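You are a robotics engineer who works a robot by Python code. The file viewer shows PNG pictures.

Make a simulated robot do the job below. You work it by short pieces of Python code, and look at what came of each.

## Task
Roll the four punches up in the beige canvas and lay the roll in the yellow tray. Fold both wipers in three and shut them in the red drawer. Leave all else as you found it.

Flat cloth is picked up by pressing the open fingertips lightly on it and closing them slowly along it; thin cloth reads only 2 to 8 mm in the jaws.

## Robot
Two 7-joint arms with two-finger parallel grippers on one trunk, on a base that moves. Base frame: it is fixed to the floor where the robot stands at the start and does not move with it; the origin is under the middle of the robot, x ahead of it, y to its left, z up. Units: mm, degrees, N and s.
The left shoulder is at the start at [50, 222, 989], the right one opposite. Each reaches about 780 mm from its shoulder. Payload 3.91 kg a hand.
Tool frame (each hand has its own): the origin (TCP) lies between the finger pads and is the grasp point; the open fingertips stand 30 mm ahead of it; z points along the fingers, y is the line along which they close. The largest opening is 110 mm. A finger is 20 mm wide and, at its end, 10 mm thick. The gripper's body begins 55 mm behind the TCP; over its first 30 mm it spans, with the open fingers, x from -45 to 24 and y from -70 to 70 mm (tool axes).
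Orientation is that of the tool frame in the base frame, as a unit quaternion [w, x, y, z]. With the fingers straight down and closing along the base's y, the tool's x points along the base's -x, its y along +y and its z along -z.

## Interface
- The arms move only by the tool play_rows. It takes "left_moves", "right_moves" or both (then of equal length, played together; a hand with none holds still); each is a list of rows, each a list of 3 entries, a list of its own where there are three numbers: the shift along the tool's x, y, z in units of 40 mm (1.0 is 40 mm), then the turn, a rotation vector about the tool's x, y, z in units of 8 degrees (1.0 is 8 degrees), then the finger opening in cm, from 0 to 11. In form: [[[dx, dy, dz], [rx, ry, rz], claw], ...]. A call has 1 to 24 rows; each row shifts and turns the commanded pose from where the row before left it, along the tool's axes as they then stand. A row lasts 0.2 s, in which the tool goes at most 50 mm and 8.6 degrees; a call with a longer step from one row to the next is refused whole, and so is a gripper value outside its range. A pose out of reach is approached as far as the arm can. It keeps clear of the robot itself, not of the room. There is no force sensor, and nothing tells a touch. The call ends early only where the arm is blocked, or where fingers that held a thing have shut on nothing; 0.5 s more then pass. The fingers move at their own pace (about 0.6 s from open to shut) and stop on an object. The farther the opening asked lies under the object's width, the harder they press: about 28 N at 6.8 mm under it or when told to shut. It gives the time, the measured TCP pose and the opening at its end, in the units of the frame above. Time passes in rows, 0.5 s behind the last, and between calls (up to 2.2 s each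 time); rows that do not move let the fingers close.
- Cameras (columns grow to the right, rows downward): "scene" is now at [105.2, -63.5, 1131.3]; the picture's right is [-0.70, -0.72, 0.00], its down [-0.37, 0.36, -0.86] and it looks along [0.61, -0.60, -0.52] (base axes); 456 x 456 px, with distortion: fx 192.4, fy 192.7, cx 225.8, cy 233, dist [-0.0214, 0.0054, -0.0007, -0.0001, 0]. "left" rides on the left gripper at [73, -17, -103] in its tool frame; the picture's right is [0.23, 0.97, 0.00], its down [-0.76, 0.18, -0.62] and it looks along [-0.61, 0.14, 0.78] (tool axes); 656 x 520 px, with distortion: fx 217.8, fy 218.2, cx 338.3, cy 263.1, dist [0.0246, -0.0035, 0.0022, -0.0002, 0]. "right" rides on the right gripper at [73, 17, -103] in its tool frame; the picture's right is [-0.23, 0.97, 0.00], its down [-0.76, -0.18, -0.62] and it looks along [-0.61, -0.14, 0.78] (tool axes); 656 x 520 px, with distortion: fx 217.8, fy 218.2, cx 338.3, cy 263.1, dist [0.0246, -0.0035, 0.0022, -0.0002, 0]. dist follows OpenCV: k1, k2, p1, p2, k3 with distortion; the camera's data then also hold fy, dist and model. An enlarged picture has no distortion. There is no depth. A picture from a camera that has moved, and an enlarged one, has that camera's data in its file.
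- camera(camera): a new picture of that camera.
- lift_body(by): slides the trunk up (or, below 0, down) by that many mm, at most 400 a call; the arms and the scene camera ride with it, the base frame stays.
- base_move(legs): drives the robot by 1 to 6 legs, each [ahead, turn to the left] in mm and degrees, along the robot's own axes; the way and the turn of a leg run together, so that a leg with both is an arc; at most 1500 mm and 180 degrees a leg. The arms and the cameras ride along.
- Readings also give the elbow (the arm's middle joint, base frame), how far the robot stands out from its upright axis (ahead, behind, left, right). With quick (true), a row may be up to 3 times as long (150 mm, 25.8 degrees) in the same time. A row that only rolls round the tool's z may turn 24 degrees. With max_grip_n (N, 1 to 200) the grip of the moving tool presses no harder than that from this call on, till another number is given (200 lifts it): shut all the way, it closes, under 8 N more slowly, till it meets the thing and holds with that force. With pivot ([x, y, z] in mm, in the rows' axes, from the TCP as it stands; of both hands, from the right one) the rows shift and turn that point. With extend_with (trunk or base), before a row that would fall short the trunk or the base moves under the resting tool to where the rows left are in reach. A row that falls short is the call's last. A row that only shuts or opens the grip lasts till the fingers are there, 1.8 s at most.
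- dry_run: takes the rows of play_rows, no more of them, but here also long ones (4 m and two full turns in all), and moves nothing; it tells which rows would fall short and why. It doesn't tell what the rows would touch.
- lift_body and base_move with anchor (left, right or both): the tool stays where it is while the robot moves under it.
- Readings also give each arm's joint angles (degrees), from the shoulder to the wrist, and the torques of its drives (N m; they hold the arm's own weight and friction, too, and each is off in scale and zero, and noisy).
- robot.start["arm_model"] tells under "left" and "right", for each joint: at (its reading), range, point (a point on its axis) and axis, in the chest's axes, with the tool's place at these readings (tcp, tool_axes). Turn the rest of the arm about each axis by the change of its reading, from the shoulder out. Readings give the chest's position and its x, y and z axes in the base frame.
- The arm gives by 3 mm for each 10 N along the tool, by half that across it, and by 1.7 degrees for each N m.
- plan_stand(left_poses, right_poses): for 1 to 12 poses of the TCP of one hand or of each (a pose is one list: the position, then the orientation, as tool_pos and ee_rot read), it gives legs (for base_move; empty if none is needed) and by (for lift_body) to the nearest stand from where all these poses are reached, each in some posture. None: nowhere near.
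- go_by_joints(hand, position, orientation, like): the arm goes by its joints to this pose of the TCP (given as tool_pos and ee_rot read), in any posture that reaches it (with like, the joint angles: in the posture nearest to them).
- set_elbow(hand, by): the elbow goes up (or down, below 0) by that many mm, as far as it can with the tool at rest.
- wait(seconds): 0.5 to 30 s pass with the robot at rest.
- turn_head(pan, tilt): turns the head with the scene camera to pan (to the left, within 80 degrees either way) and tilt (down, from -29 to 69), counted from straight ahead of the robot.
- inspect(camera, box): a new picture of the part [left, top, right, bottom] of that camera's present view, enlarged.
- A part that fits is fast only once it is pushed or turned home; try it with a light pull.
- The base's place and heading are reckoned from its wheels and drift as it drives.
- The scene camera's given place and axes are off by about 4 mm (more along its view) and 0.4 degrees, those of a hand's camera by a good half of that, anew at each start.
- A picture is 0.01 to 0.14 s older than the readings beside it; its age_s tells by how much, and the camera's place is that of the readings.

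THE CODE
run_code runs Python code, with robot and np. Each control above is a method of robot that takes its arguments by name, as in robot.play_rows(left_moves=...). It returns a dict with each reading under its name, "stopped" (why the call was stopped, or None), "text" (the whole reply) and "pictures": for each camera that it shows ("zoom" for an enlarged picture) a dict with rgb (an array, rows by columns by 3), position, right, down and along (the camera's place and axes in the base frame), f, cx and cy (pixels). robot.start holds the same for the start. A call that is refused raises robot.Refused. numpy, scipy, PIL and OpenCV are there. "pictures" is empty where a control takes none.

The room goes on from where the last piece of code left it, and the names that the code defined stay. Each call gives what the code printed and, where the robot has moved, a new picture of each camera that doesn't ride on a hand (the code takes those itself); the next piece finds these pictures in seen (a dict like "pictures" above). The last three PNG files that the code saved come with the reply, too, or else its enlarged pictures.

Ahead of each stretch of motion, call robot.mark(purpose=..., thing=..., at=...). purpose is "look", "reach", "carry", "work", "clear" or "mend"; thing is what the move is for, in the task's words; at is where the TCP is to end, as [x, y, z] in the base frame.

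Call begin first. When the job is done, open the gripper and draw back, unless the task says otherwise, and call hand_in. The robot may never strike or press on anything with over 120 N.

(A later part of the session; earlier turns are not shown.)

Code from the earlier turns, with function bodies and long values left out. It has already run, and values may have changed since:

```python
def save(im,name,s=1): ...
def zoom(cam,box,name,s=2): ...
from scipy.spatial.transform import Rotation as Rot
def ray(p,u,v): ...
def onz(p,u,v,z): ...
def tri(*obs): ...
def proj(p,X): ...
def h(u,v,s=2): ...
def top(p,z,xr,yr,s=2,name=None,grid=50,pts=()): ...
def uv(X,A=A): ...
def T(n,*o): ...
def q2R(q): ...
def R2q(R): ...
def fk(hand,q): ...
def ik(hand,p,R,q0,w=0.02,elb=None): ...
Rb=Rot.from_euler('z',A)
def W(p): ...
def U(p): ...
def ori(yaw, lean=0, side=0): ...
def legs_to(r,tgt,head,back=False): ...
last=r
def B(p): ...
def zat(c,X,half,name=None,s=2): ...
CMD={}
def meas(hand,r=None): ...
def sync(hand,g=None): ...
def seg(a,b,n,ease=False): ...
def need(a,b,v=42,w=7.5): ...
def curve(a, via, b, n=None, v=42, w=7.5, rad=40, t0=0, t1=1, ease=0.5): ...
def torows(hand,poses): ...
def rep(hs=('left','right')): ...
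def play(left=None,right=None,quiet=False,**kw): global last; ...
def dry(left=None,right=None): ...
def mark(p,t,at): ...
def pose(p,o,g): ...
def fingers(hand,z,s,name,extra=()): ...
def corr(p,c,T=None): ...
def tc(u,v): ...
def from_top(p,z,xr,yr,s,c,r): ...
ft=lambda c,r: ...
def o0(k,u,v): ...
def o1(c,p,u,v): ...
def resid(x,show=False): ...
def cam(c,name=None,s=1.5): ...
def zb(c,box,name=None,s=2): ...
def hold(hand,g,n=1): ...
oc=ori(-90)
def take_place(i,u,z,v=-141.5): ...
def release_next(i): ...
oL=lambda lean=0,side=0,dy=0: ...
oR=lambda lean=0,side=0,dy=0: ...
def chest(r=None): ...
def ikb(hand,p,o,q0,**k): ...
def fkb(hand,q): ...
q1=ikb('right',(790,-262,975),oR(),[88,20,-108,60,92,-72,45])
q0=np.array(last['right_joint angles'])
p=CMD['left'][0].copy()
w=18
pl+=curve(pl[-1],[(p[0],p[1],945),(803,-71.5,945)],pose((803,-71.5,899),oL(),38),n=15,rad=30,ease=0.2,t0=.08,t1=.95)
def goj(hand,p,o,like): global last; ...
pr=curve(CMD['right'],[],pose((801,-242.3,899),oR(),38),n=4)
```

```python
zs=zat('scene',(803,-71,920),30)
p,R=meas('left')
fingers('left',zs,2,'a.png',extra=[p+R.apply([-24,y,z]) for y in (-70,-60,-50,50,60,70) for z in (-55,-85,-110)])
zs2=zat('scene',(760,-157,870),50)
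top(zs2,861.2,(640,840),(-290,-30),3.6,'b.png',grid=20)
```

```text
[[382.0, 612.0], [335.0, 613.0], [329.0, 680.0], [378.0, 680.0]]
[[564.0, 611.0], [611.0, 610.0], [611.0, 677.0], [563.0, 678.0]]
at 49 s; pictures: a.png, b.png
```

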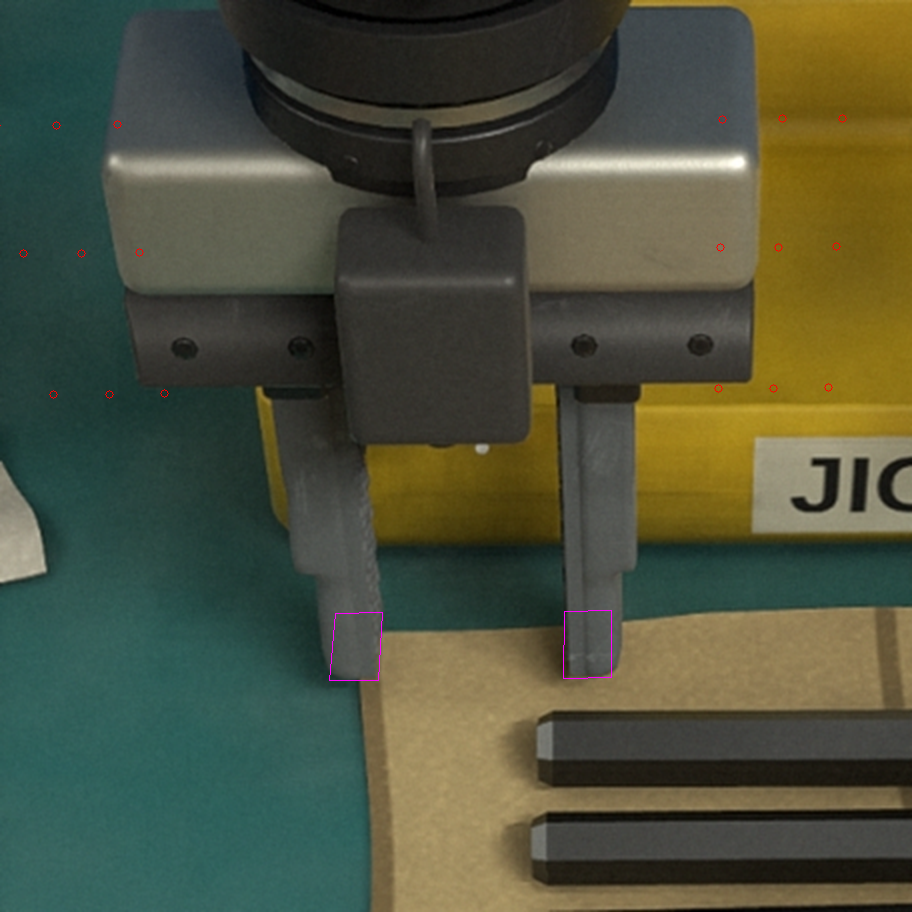

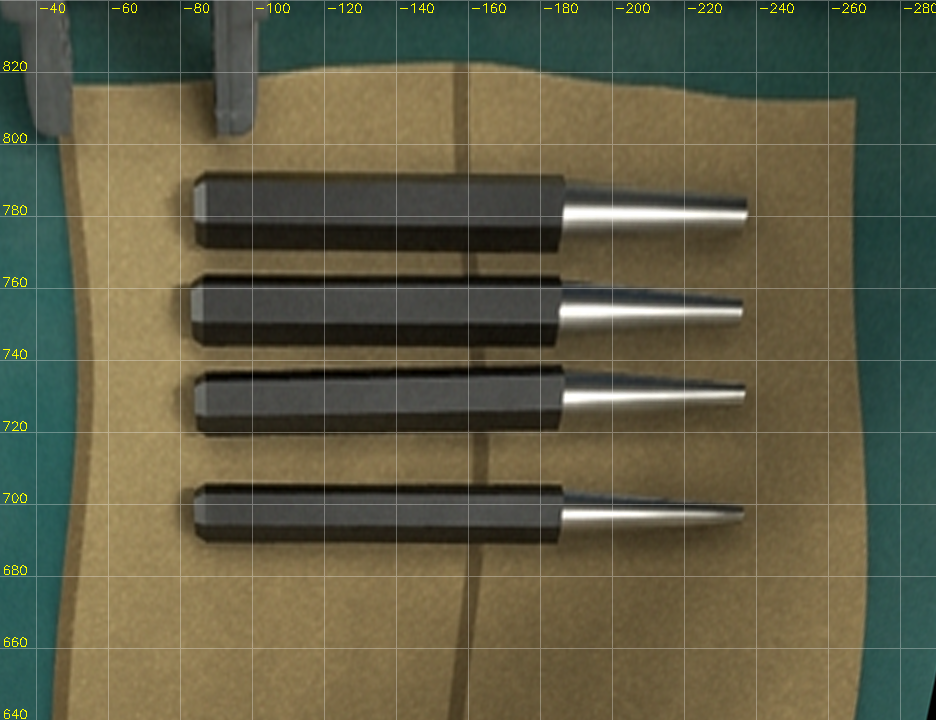

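```python
a=pose((801,-241,898),oR(),38)
pr=curve(CMD['right'],[(801,-241,930)],a,n=5,rad=30,t1=.7)+seg(a,pose((801,-241,889),oR(),38),2)
pl=seg(CMD['left'],pose((803,-74.5,898),oL(),38),5);pl+=seg(pl[-1],pose((803,-74.5,889),oL(),38),2)
mark('reach','beige canvas',(801,-241,889))
play(left=pl,right=pr)
zs=zat('scene',(790,-157,880),50,'a.png')
def handzoom(hand,name,half=90,off=(0,0,28)):
    p,R=meas(hand);return zat(hand,p+R.apply(off),half,name,1.3)
handzoom('left','b.png');handzoom('right','c.png');
```

```text
left at [803.7 -74.2 891.7] err [0.7 0.3 2.7] [-0.1 -0.  -0.1] w 35.5 q [86.0, -0.6, -111.9, 42.0, -75.9, 72.5, 41.2] tq [11.71, 0.73, 2.39, -0.47, -0.02, 0.04, 0.02] elb [ 585.   94. 1163.]
right at [ 800.8 -241.   891.2] err [-0.2  0.   2.2] [ 0.  -0.3  0.1] w 38.2 q [82.6, 18.3, -99.9, 57.5, 90.4, -75.8, 39.5] tq [14.71, -0.27, 3.44, 0.22, 0.02, 0.16, 0.04] elb [ 572. -403. 1150.]
t 50.8 chest [ 236.9 -105.1 1191.2] stopped None
at 51 s; pictures: scene, a.png, b.png, c.png
```

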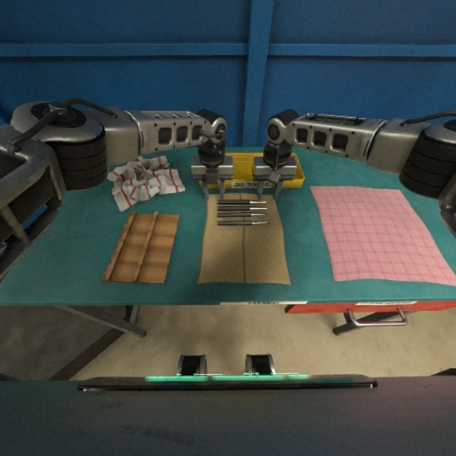

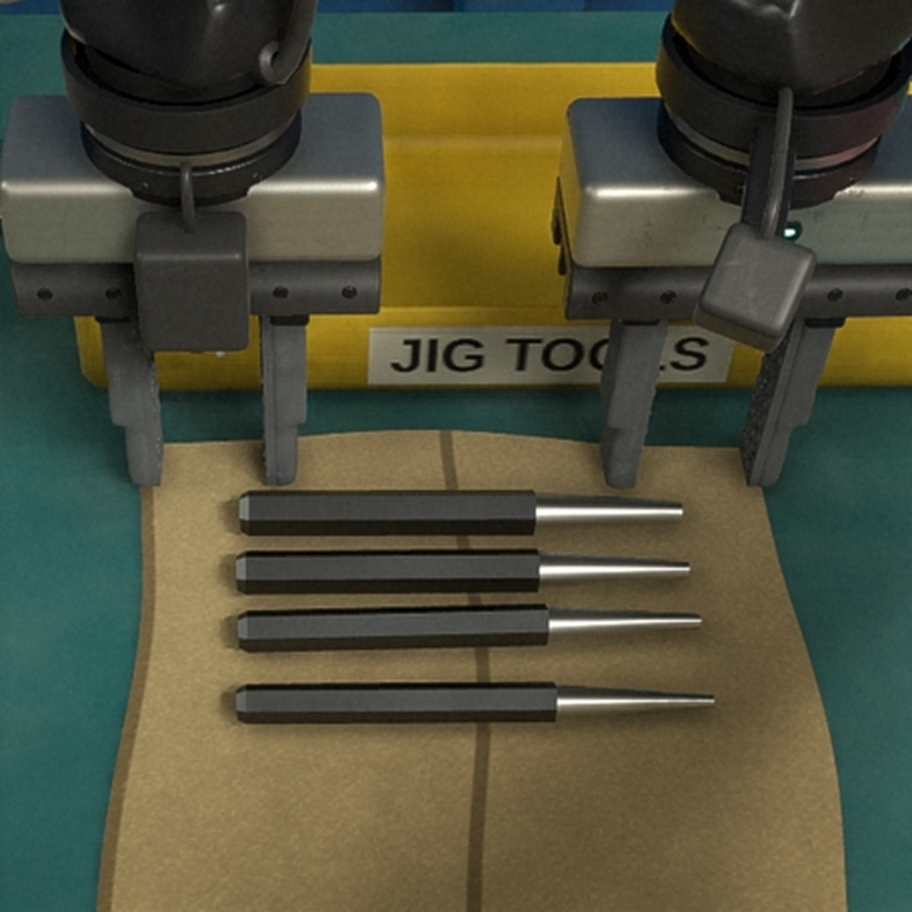

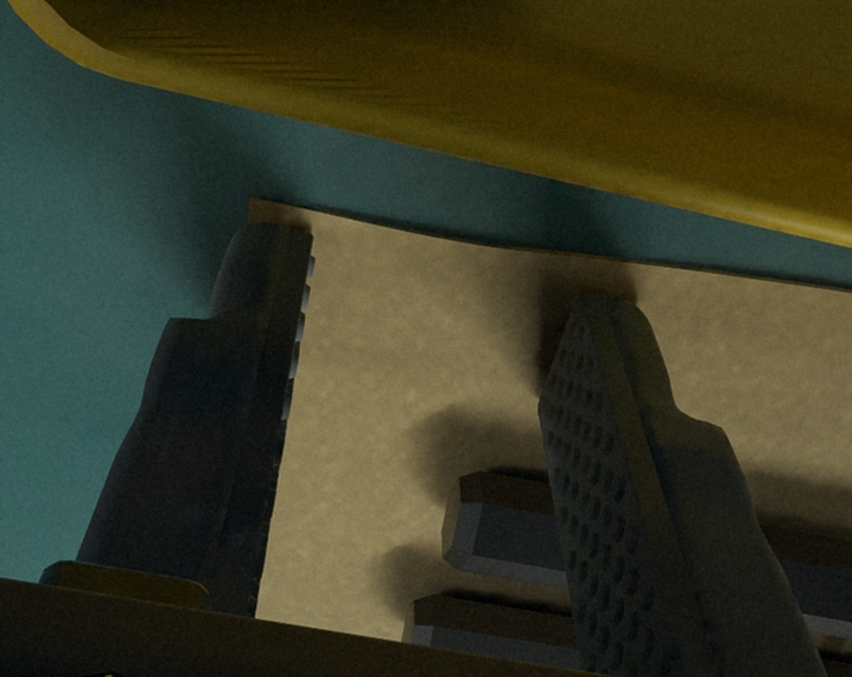

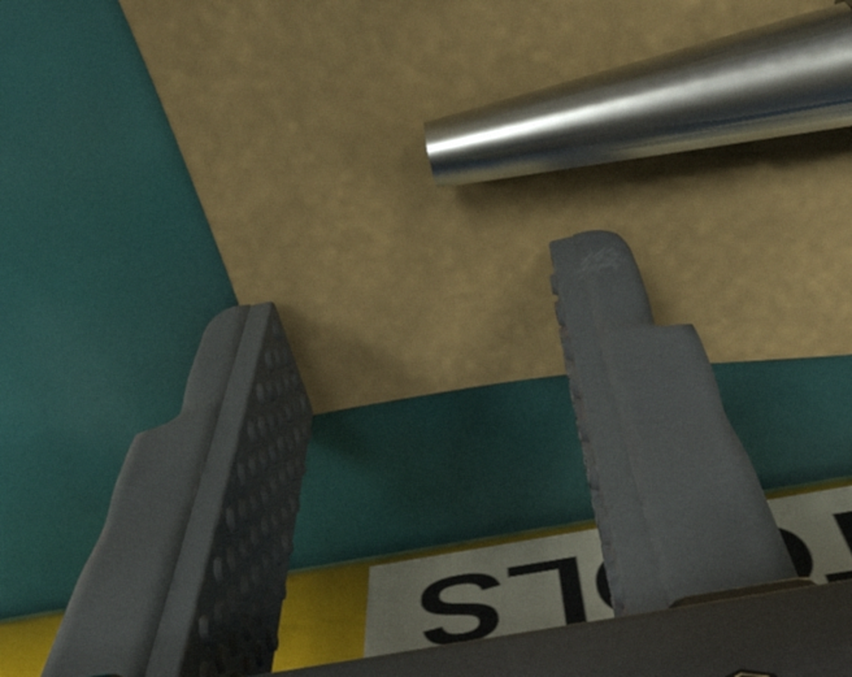

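```python
mark('work','beige canvas',(803,-87,889))
pl=seg([CMD['left'][0],oL(),35.5],pose((803,-87,889),oL(),0),7)
pr=seg(CMD['right'],pose((801,-227.5,889),oR(),0),7)
play(left=pl+[pl[-1]],right=pr+[pr[-1]])
zs=zat('scene',(790,-157,880),50,'a.png')
handzoom('left','b.png');handzoom('right','c.png');
```

```text
left at [803.6 -85.5 891.7] err [0.6 1.5 2.7] [ 0.  -0.3 -0.1] w 2.2 q [86.1, -2.5, -111.8, 40.4, -76.0, 72.9, 41.8] tq [11.25, -0.73, 2.93, -0.36, 0.32, -0.17, -0.01] elb [ 584.   84. 1160.]
right at [ 801.4 -228.1  891.1] err [ 0.4 -0.6  2.1] [0.  0.  0.1] w 8.2 q [83.9, 16.2, -102.1, 56.3, 92.8, -75.3, 40.0] tq [14.86, -1.72, 3.54, -0.01, 0.16, 0.25, 0.01] elb [ 576. -393. 1153.]
t 52.6 chest [ 236.9 -105.  1187.8] stopped None
at 53 s; pictures: scene, a.png, b.png, c.png
```

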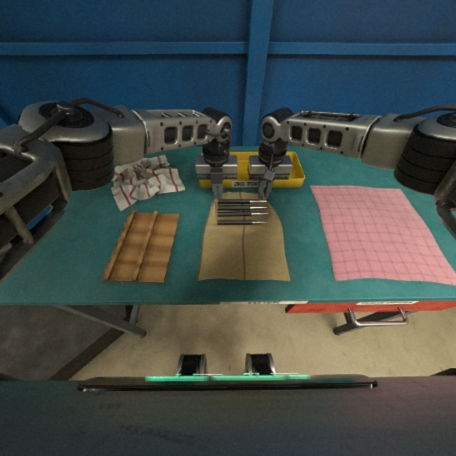

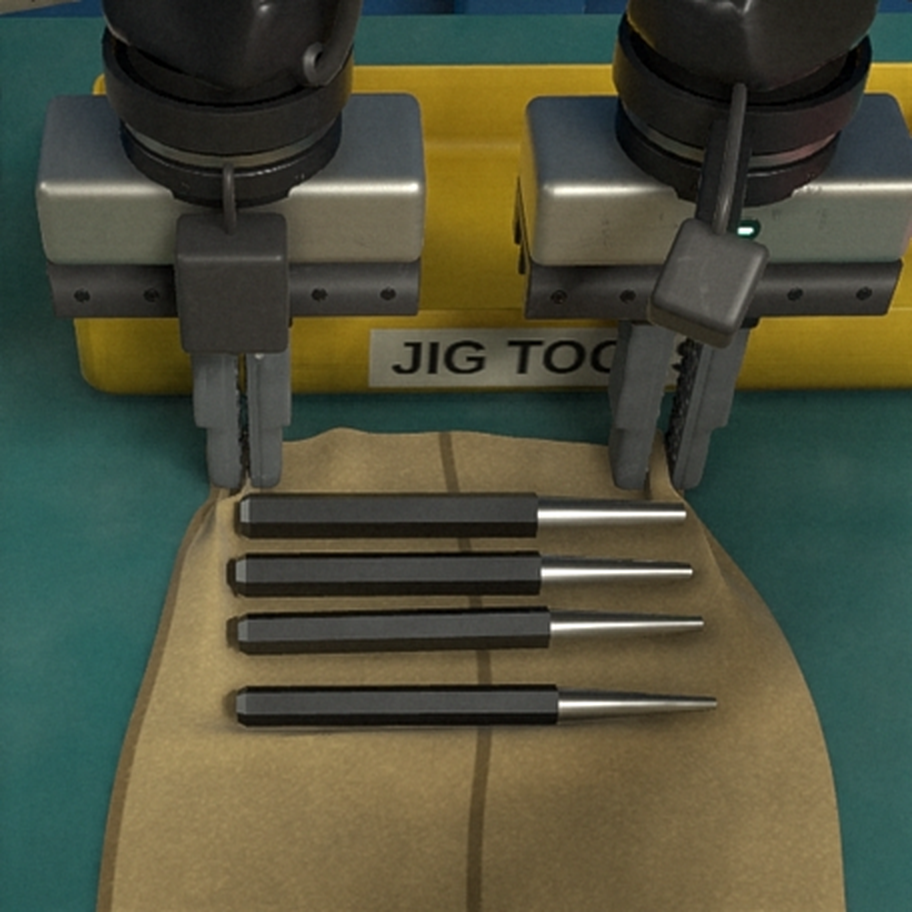

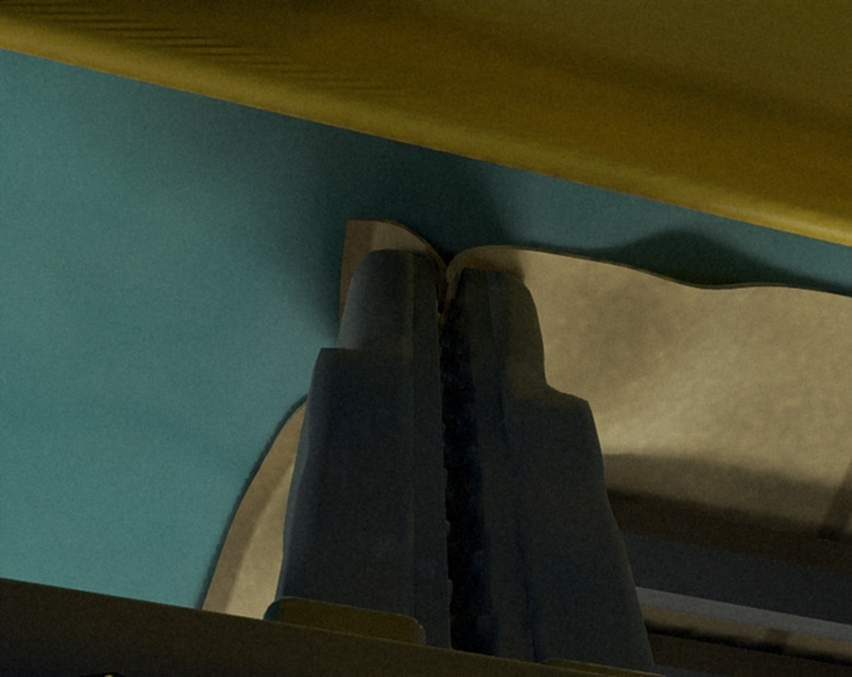

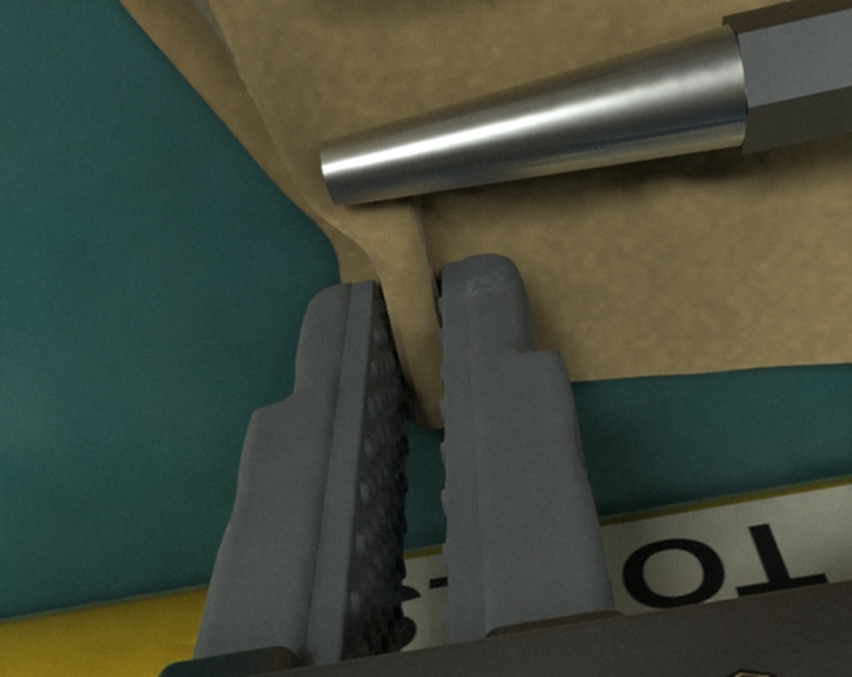

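```python
ZC=861.3
def tip(u,v,hh,o,g=0): return [np.array([u,v,ZC+hh],float)-o.apply([0,0,30]),o,g]
def chain(start,wps):
    out=[];a=start
    for b,n in wps:
        out+=seg(a,b,n);a=b
    return out
key=[(801,8,0,1),(794,21,4,1),(779,34,10,2),(753,48,20,3),(719,57,32,4)]
pl=chain(CMD['left'],[(tip(u,-86+min(i,3)*1.0,hh,oL(le)),n) for i,(u,hh,le,n) in enumerate(key)])
pr=chain(CMD['right'],[(tip(u-2,-228-min(i,3)*1.0,hh,oR(le)),n) for i,(u,hh,le,n) in enumerate(key)])
dry(left=pl,right=pr)
mark('work','beige canvas',pl[-1][0])
play(left=pl,right=pr)
zs=zat('scene',(740,-157,880),55,'a.png')
cam('left','b.png');cam('right','c.png');
```

```text
11 rows: every row is in reach
left at [703.6 -82.2 943.1] err [ 0.5  0.8 -0.6] [-0.1  0.2 -0. ] w 2.2 q [106.9, 11.1, -124.9, 106.6, -118.4, 60.2, 108.1] tq [10.71, 0.58, 4.68, -0.66, -0.39, 0.4, 0.07] elb [ 575.  157. 1264.]
right at [ 701.6 -231.1  944. ] err [ 0.5 -0.1  0.3] [0.1 0.  0.2] w 8.0 q [92.4, 38.2, -109.9, 117.3, 49.5, -69.9, 90.4] tq [12.63, -0.53, 5.38, 0.24, -0.42, -0.04, -0.02] elb [ 532. -497. 1193.]
t 55.9 chest [ 237.8 -105.1 1189.4] stopped None
at 56 s; pictures: scene, a.png, b.png, c.png
```

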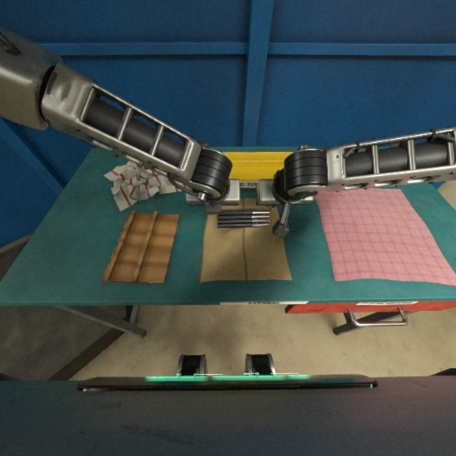

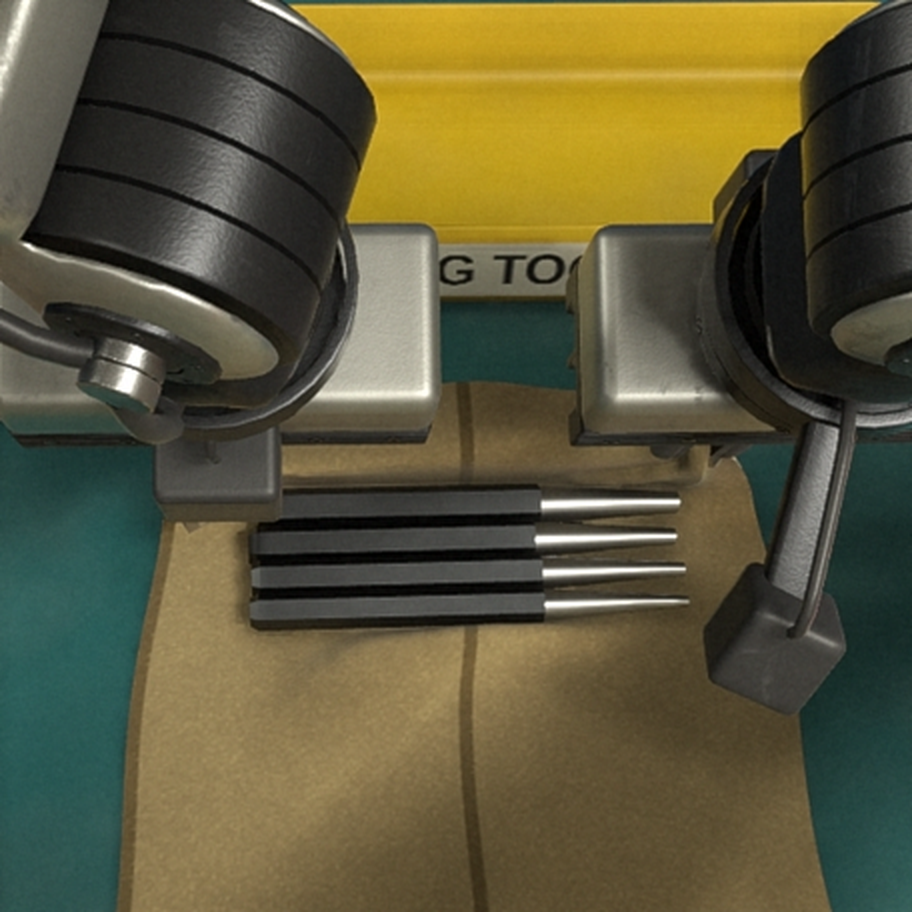

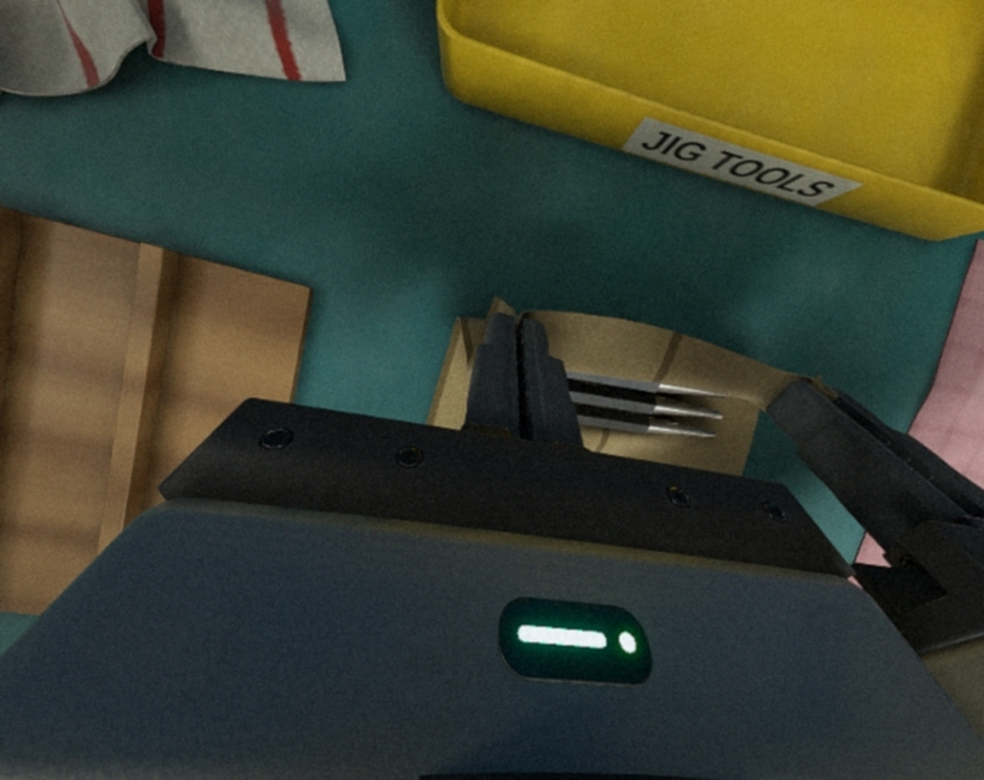

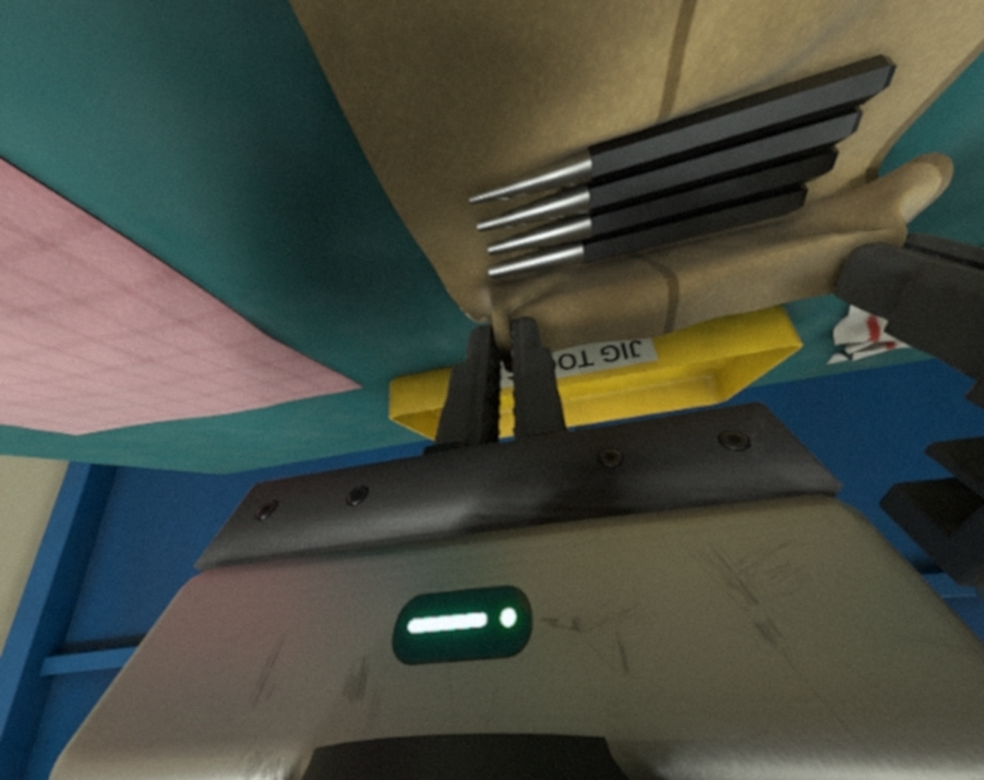

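```python
zs=zat('scene',(660,-157,870),75)
top(zs,868,(490,800),(-310,0),3,'a.png',grid=20)
zR=zb('right',[280,60,656,330],'b.png',1.5)
zL=zb('left',[260,160,580,360],'c.png',1.5)
```

```text
at 56 s; pictures: a.png, b.png, c.png
```

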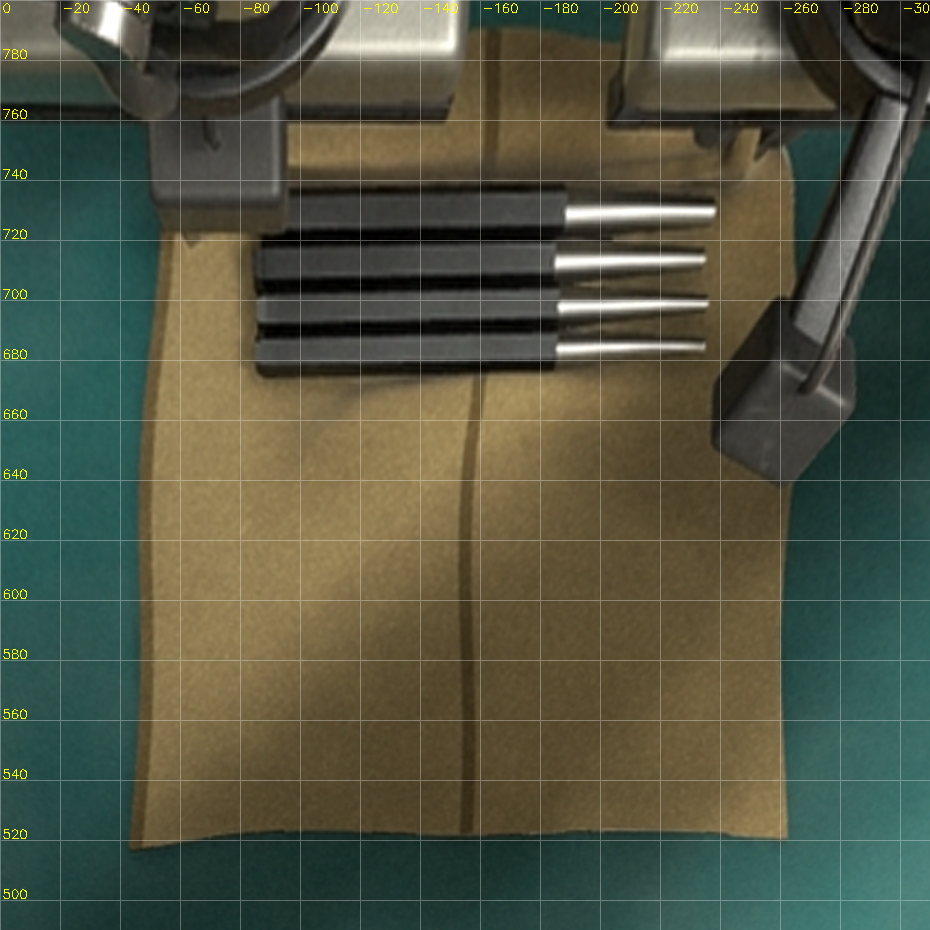

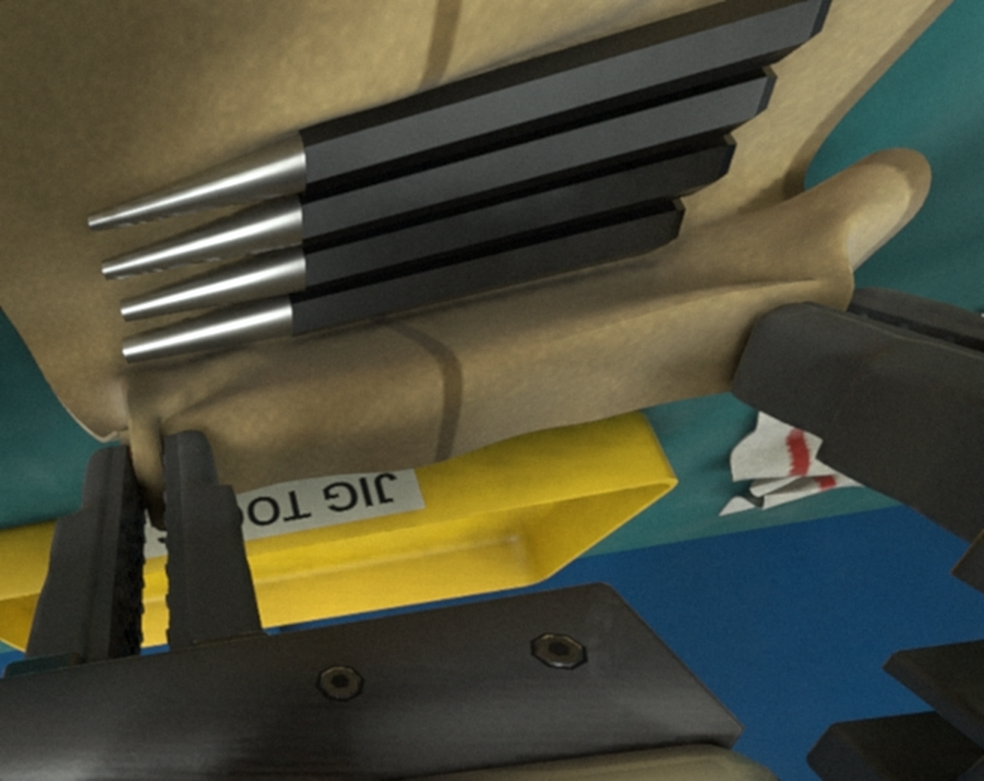

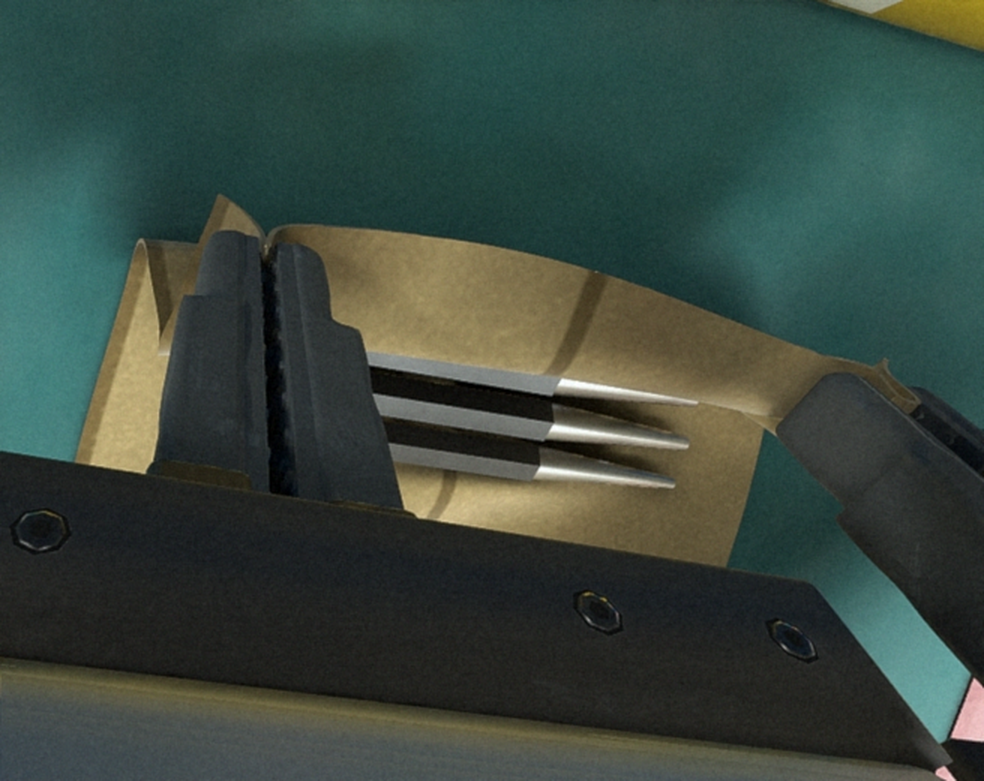

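```python
key=[(702,47,42,2),(686,29,52,3)]
pl=chain(CMD['left'],[(tip(u,-82,hh,oL(le)),n) for i,(u,hh,le,n) in enumerate(key)])
pr=chain(CMD['right'],[(tip(u-2,-232,hh,oR(le)),n) for i,(u,hh,le,n) in enumerate(key)])
dry(left=pl,right=pr)
mark('work','beige canvas',pl[-1][0])
play(left=pl,right=pr)
zs=zat('scene',(700,-157,880),55,'a.png')
zR=zb('right',[230,60,656,380],'b.png',1.5)
zL=zb('left',[230,130,620,400],'c.png',1.5)
```

```text
5 rows: every row is in reach
left at [662.3 -81.9 908.5] err [-0.1  0.1 -0.3] [-0.2 -0.1 -0.1] w 2.2 q [99.2, 3.0, -133.6, 116.9, -149.2, 80.5, 137.6] tq [9.53, 0.63, 3.82, 0.57, -0.34, 0.69, 0.06] elb [ 585.  117. 1222.]
right at [ 660.2 -231.8  908.5] err [-0.2  0.2 -0.3] [ 0.2 -0.3 -0. ] w 8.2 q [81.3, 37.4, -119.6, 128.0, 9.1, -82.7, 112.3] tq [10.95, -0.24, 4.28, 1.95, -0.5, -0.39, -0.02] elb [ 529. -496. 1141.]
t 57.4 chest [ 237.8 -105.  1188.5] stopped None
at 57 s; pictures: scene, a.png, b.png, c.png
```

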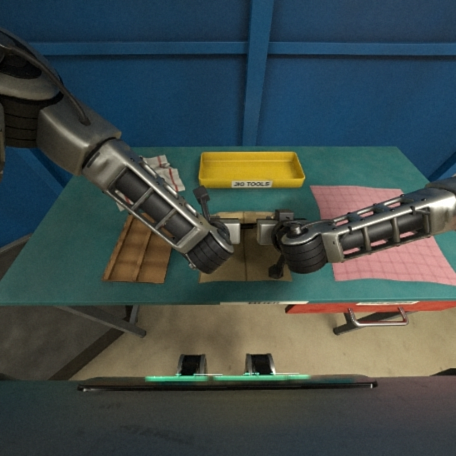

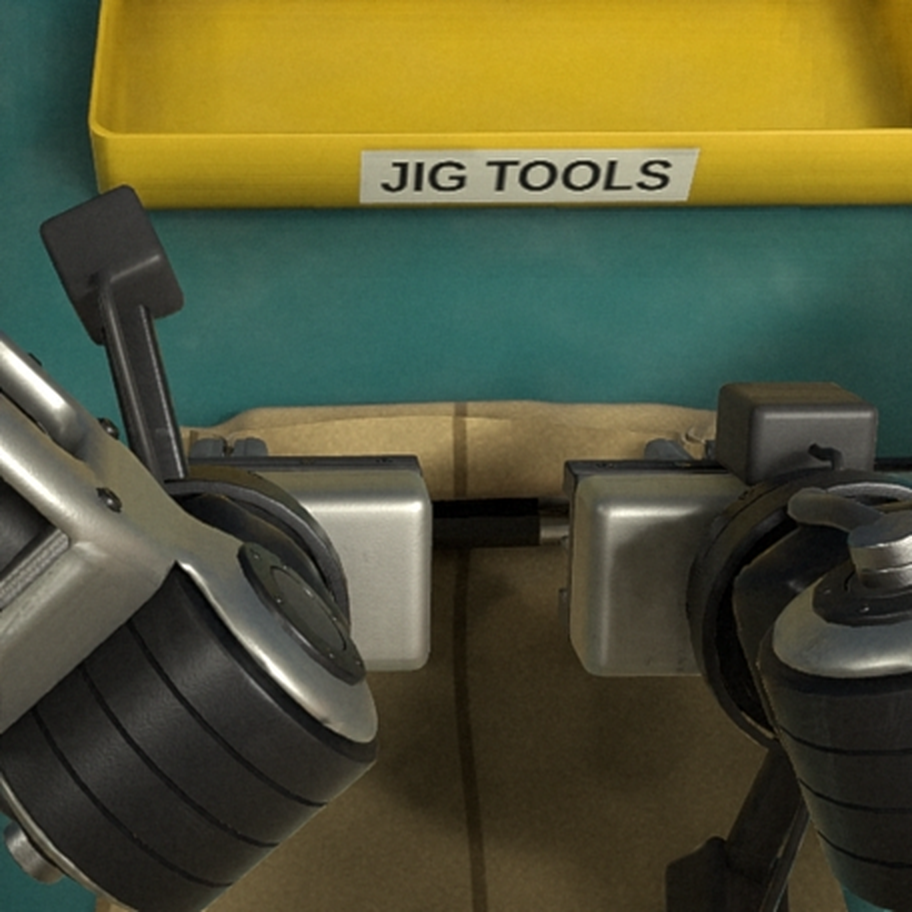

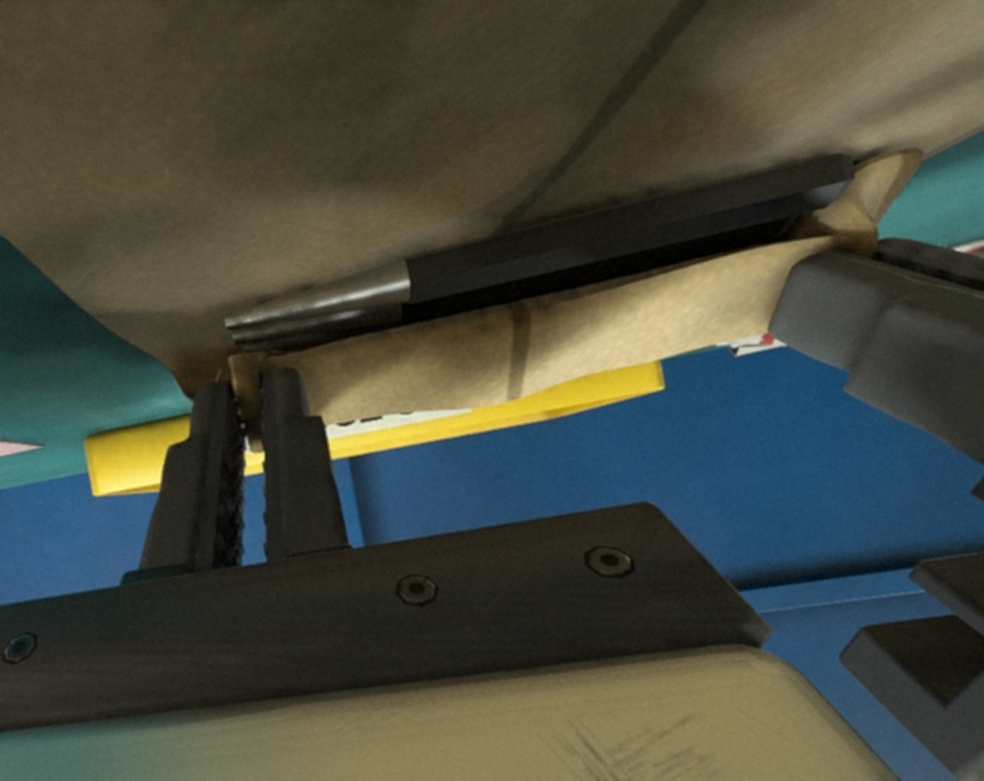

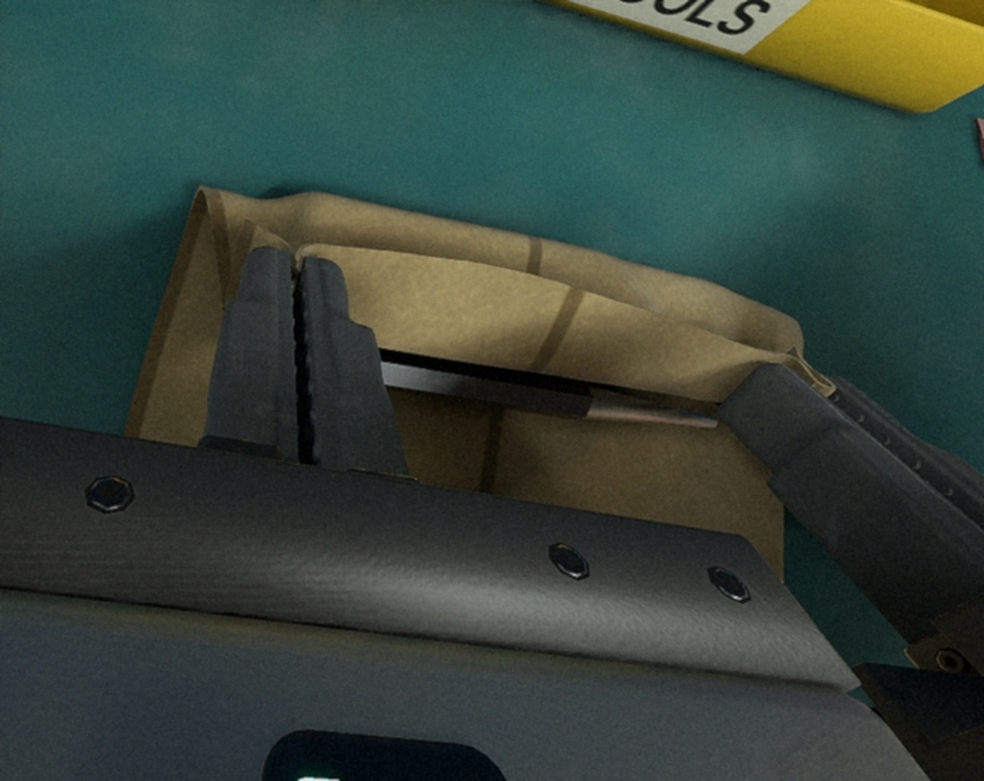

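```python
print(onz(zs,*h(480,524),868))
mark('clear','beige canvas',(600,-80,950))
def rel(hand,o,u,v):
    a=CMD[hand]
    return chain(a,[([a[0],a[1],16],1),(tip(u-4,v,29,o(52),30),2),(tip(u-30,v,42,o(46),36),2),(tip(u-80,v+(6 if hand=='left' else -3),45,o(30),38),3)])
pl=rel('left',oL,686,-82);pr=rel('right',oR,684,-232)
dry(left=pl,right=pr)
play(left=pl,right=pr)
zs=zat('scene',(700,-157,880),55,'a.png')
zR=zb('right',[230,60,656,380],'b.png',1.5)
zL=zb('left',[230,30,620,330],'c.png',1.5)
```

```text
[ 678.57786071 -165.81197611  868.        ]
8 rows: every row is in reach
left at [591.4 -75.5 932.2] err [ 0.4  0.5 -0.1] [-0.2  0.2 -0. ] w 36.4 q [105.2, 10.3, -123.1, 126.9, -124.4, 72.2, 126.6] tq [9.04, 0.32, 4.71, 0.43, -0.26, 0.39, 0.01] elb [ 577.  153. 1256.]
right at [ 588.8 -234.9  932.9] err [-0.2  0.1  0.6] [ 0.  -0.   0.2] w 39.1 q [88.8, 41.5, -112.7, 138.7, 41.5, -82.0, 105.5] tq [9.65, -0.79, 4.28, 1.15, -0.5, -0.09, 0.02] elb [ 521. -511. 1176.]
t 64.6 chest [ 237.7 -105.1 1188.7] stopped None
at 65 s; pictures: scene, a.png, b.png, c.png
```

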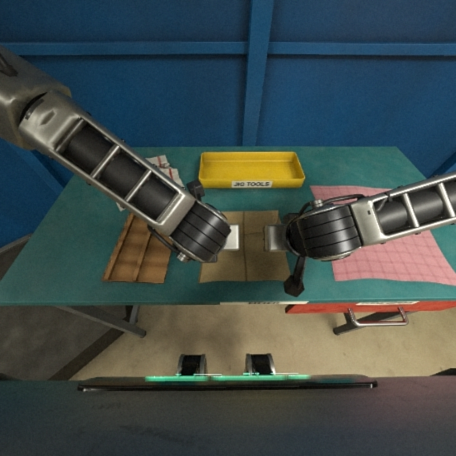

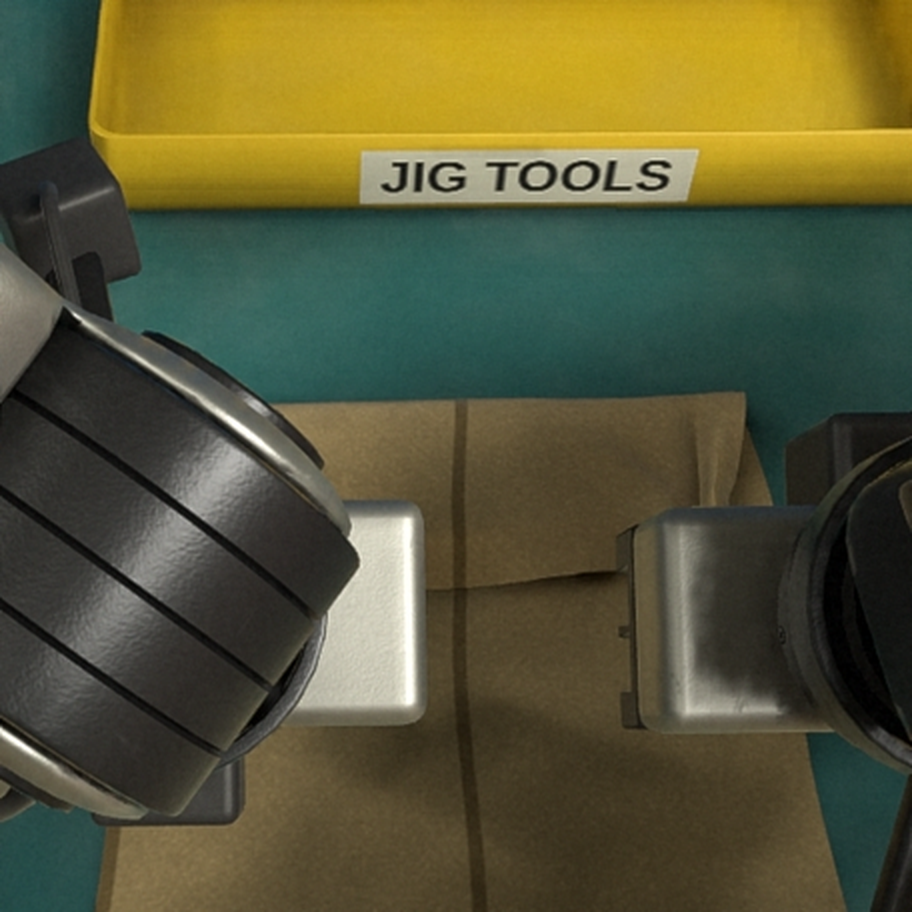

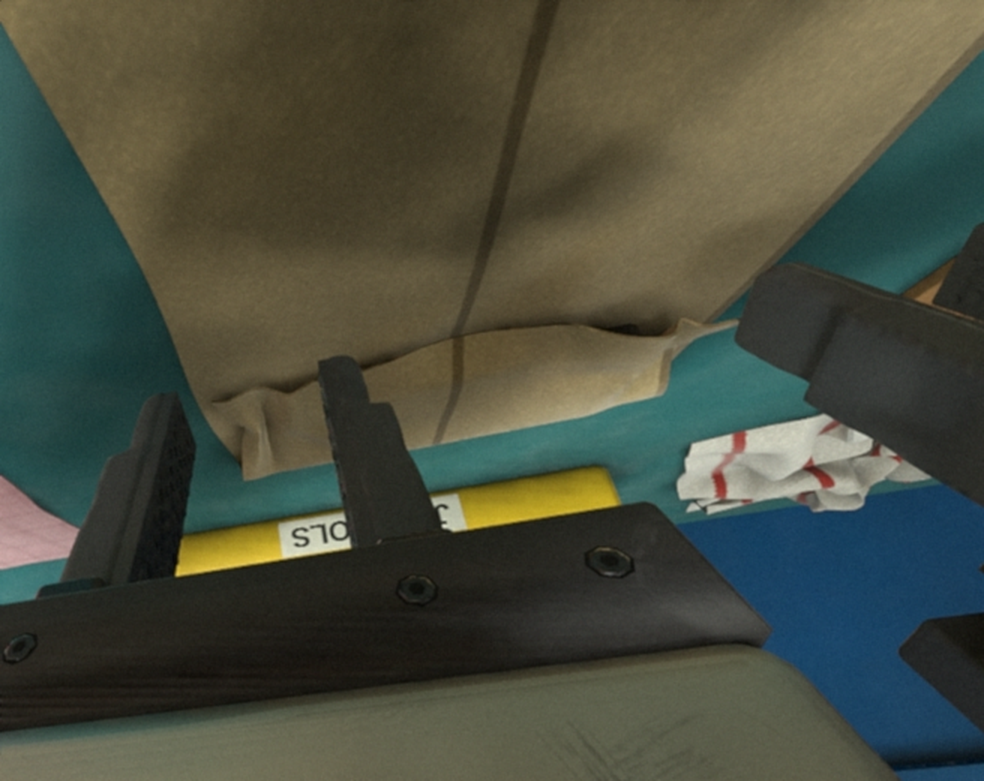

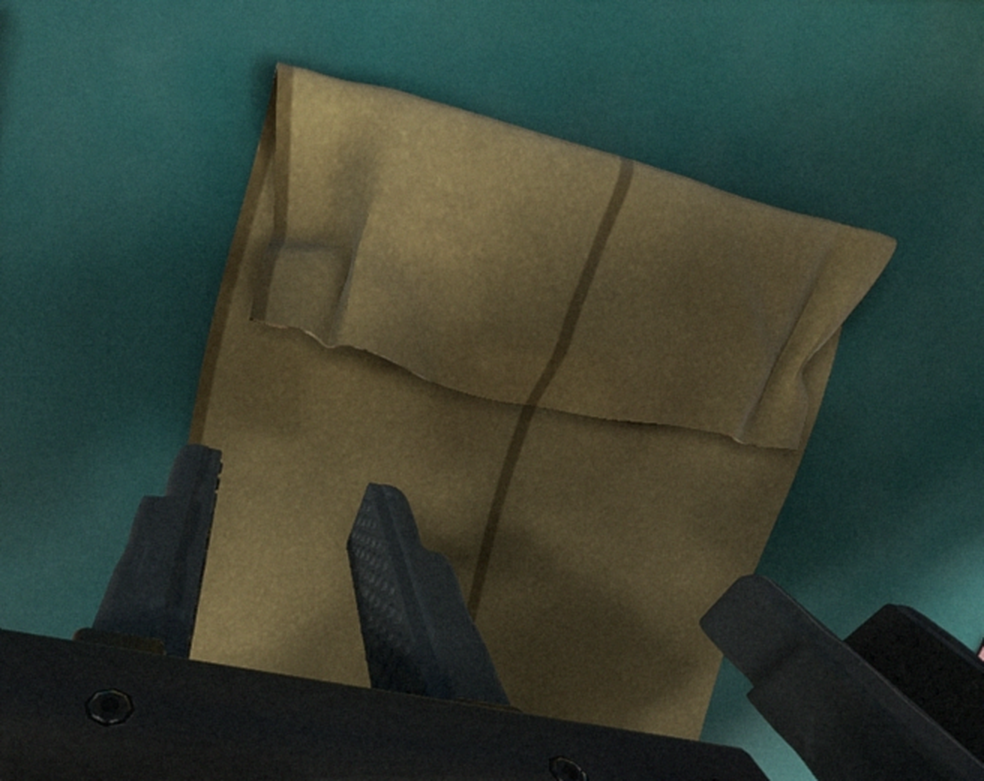

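```python
Rf=cam('right');Lf=cam('left');zs=zat('scene',(600,-157,870),80)
a=top(Rf,861.3,(480,760),(-320,0),2.8,'a.png',grid=20)
b=top(zs,861.3,(480,760),(-320,0),2.8,'b.png',grid=20)
c=top(Lf,875,(560,780),(-320,0),2.8,'c.png',grid=20)
```

```text
at 65 s; pictures: a.png, b.png, c.png
```

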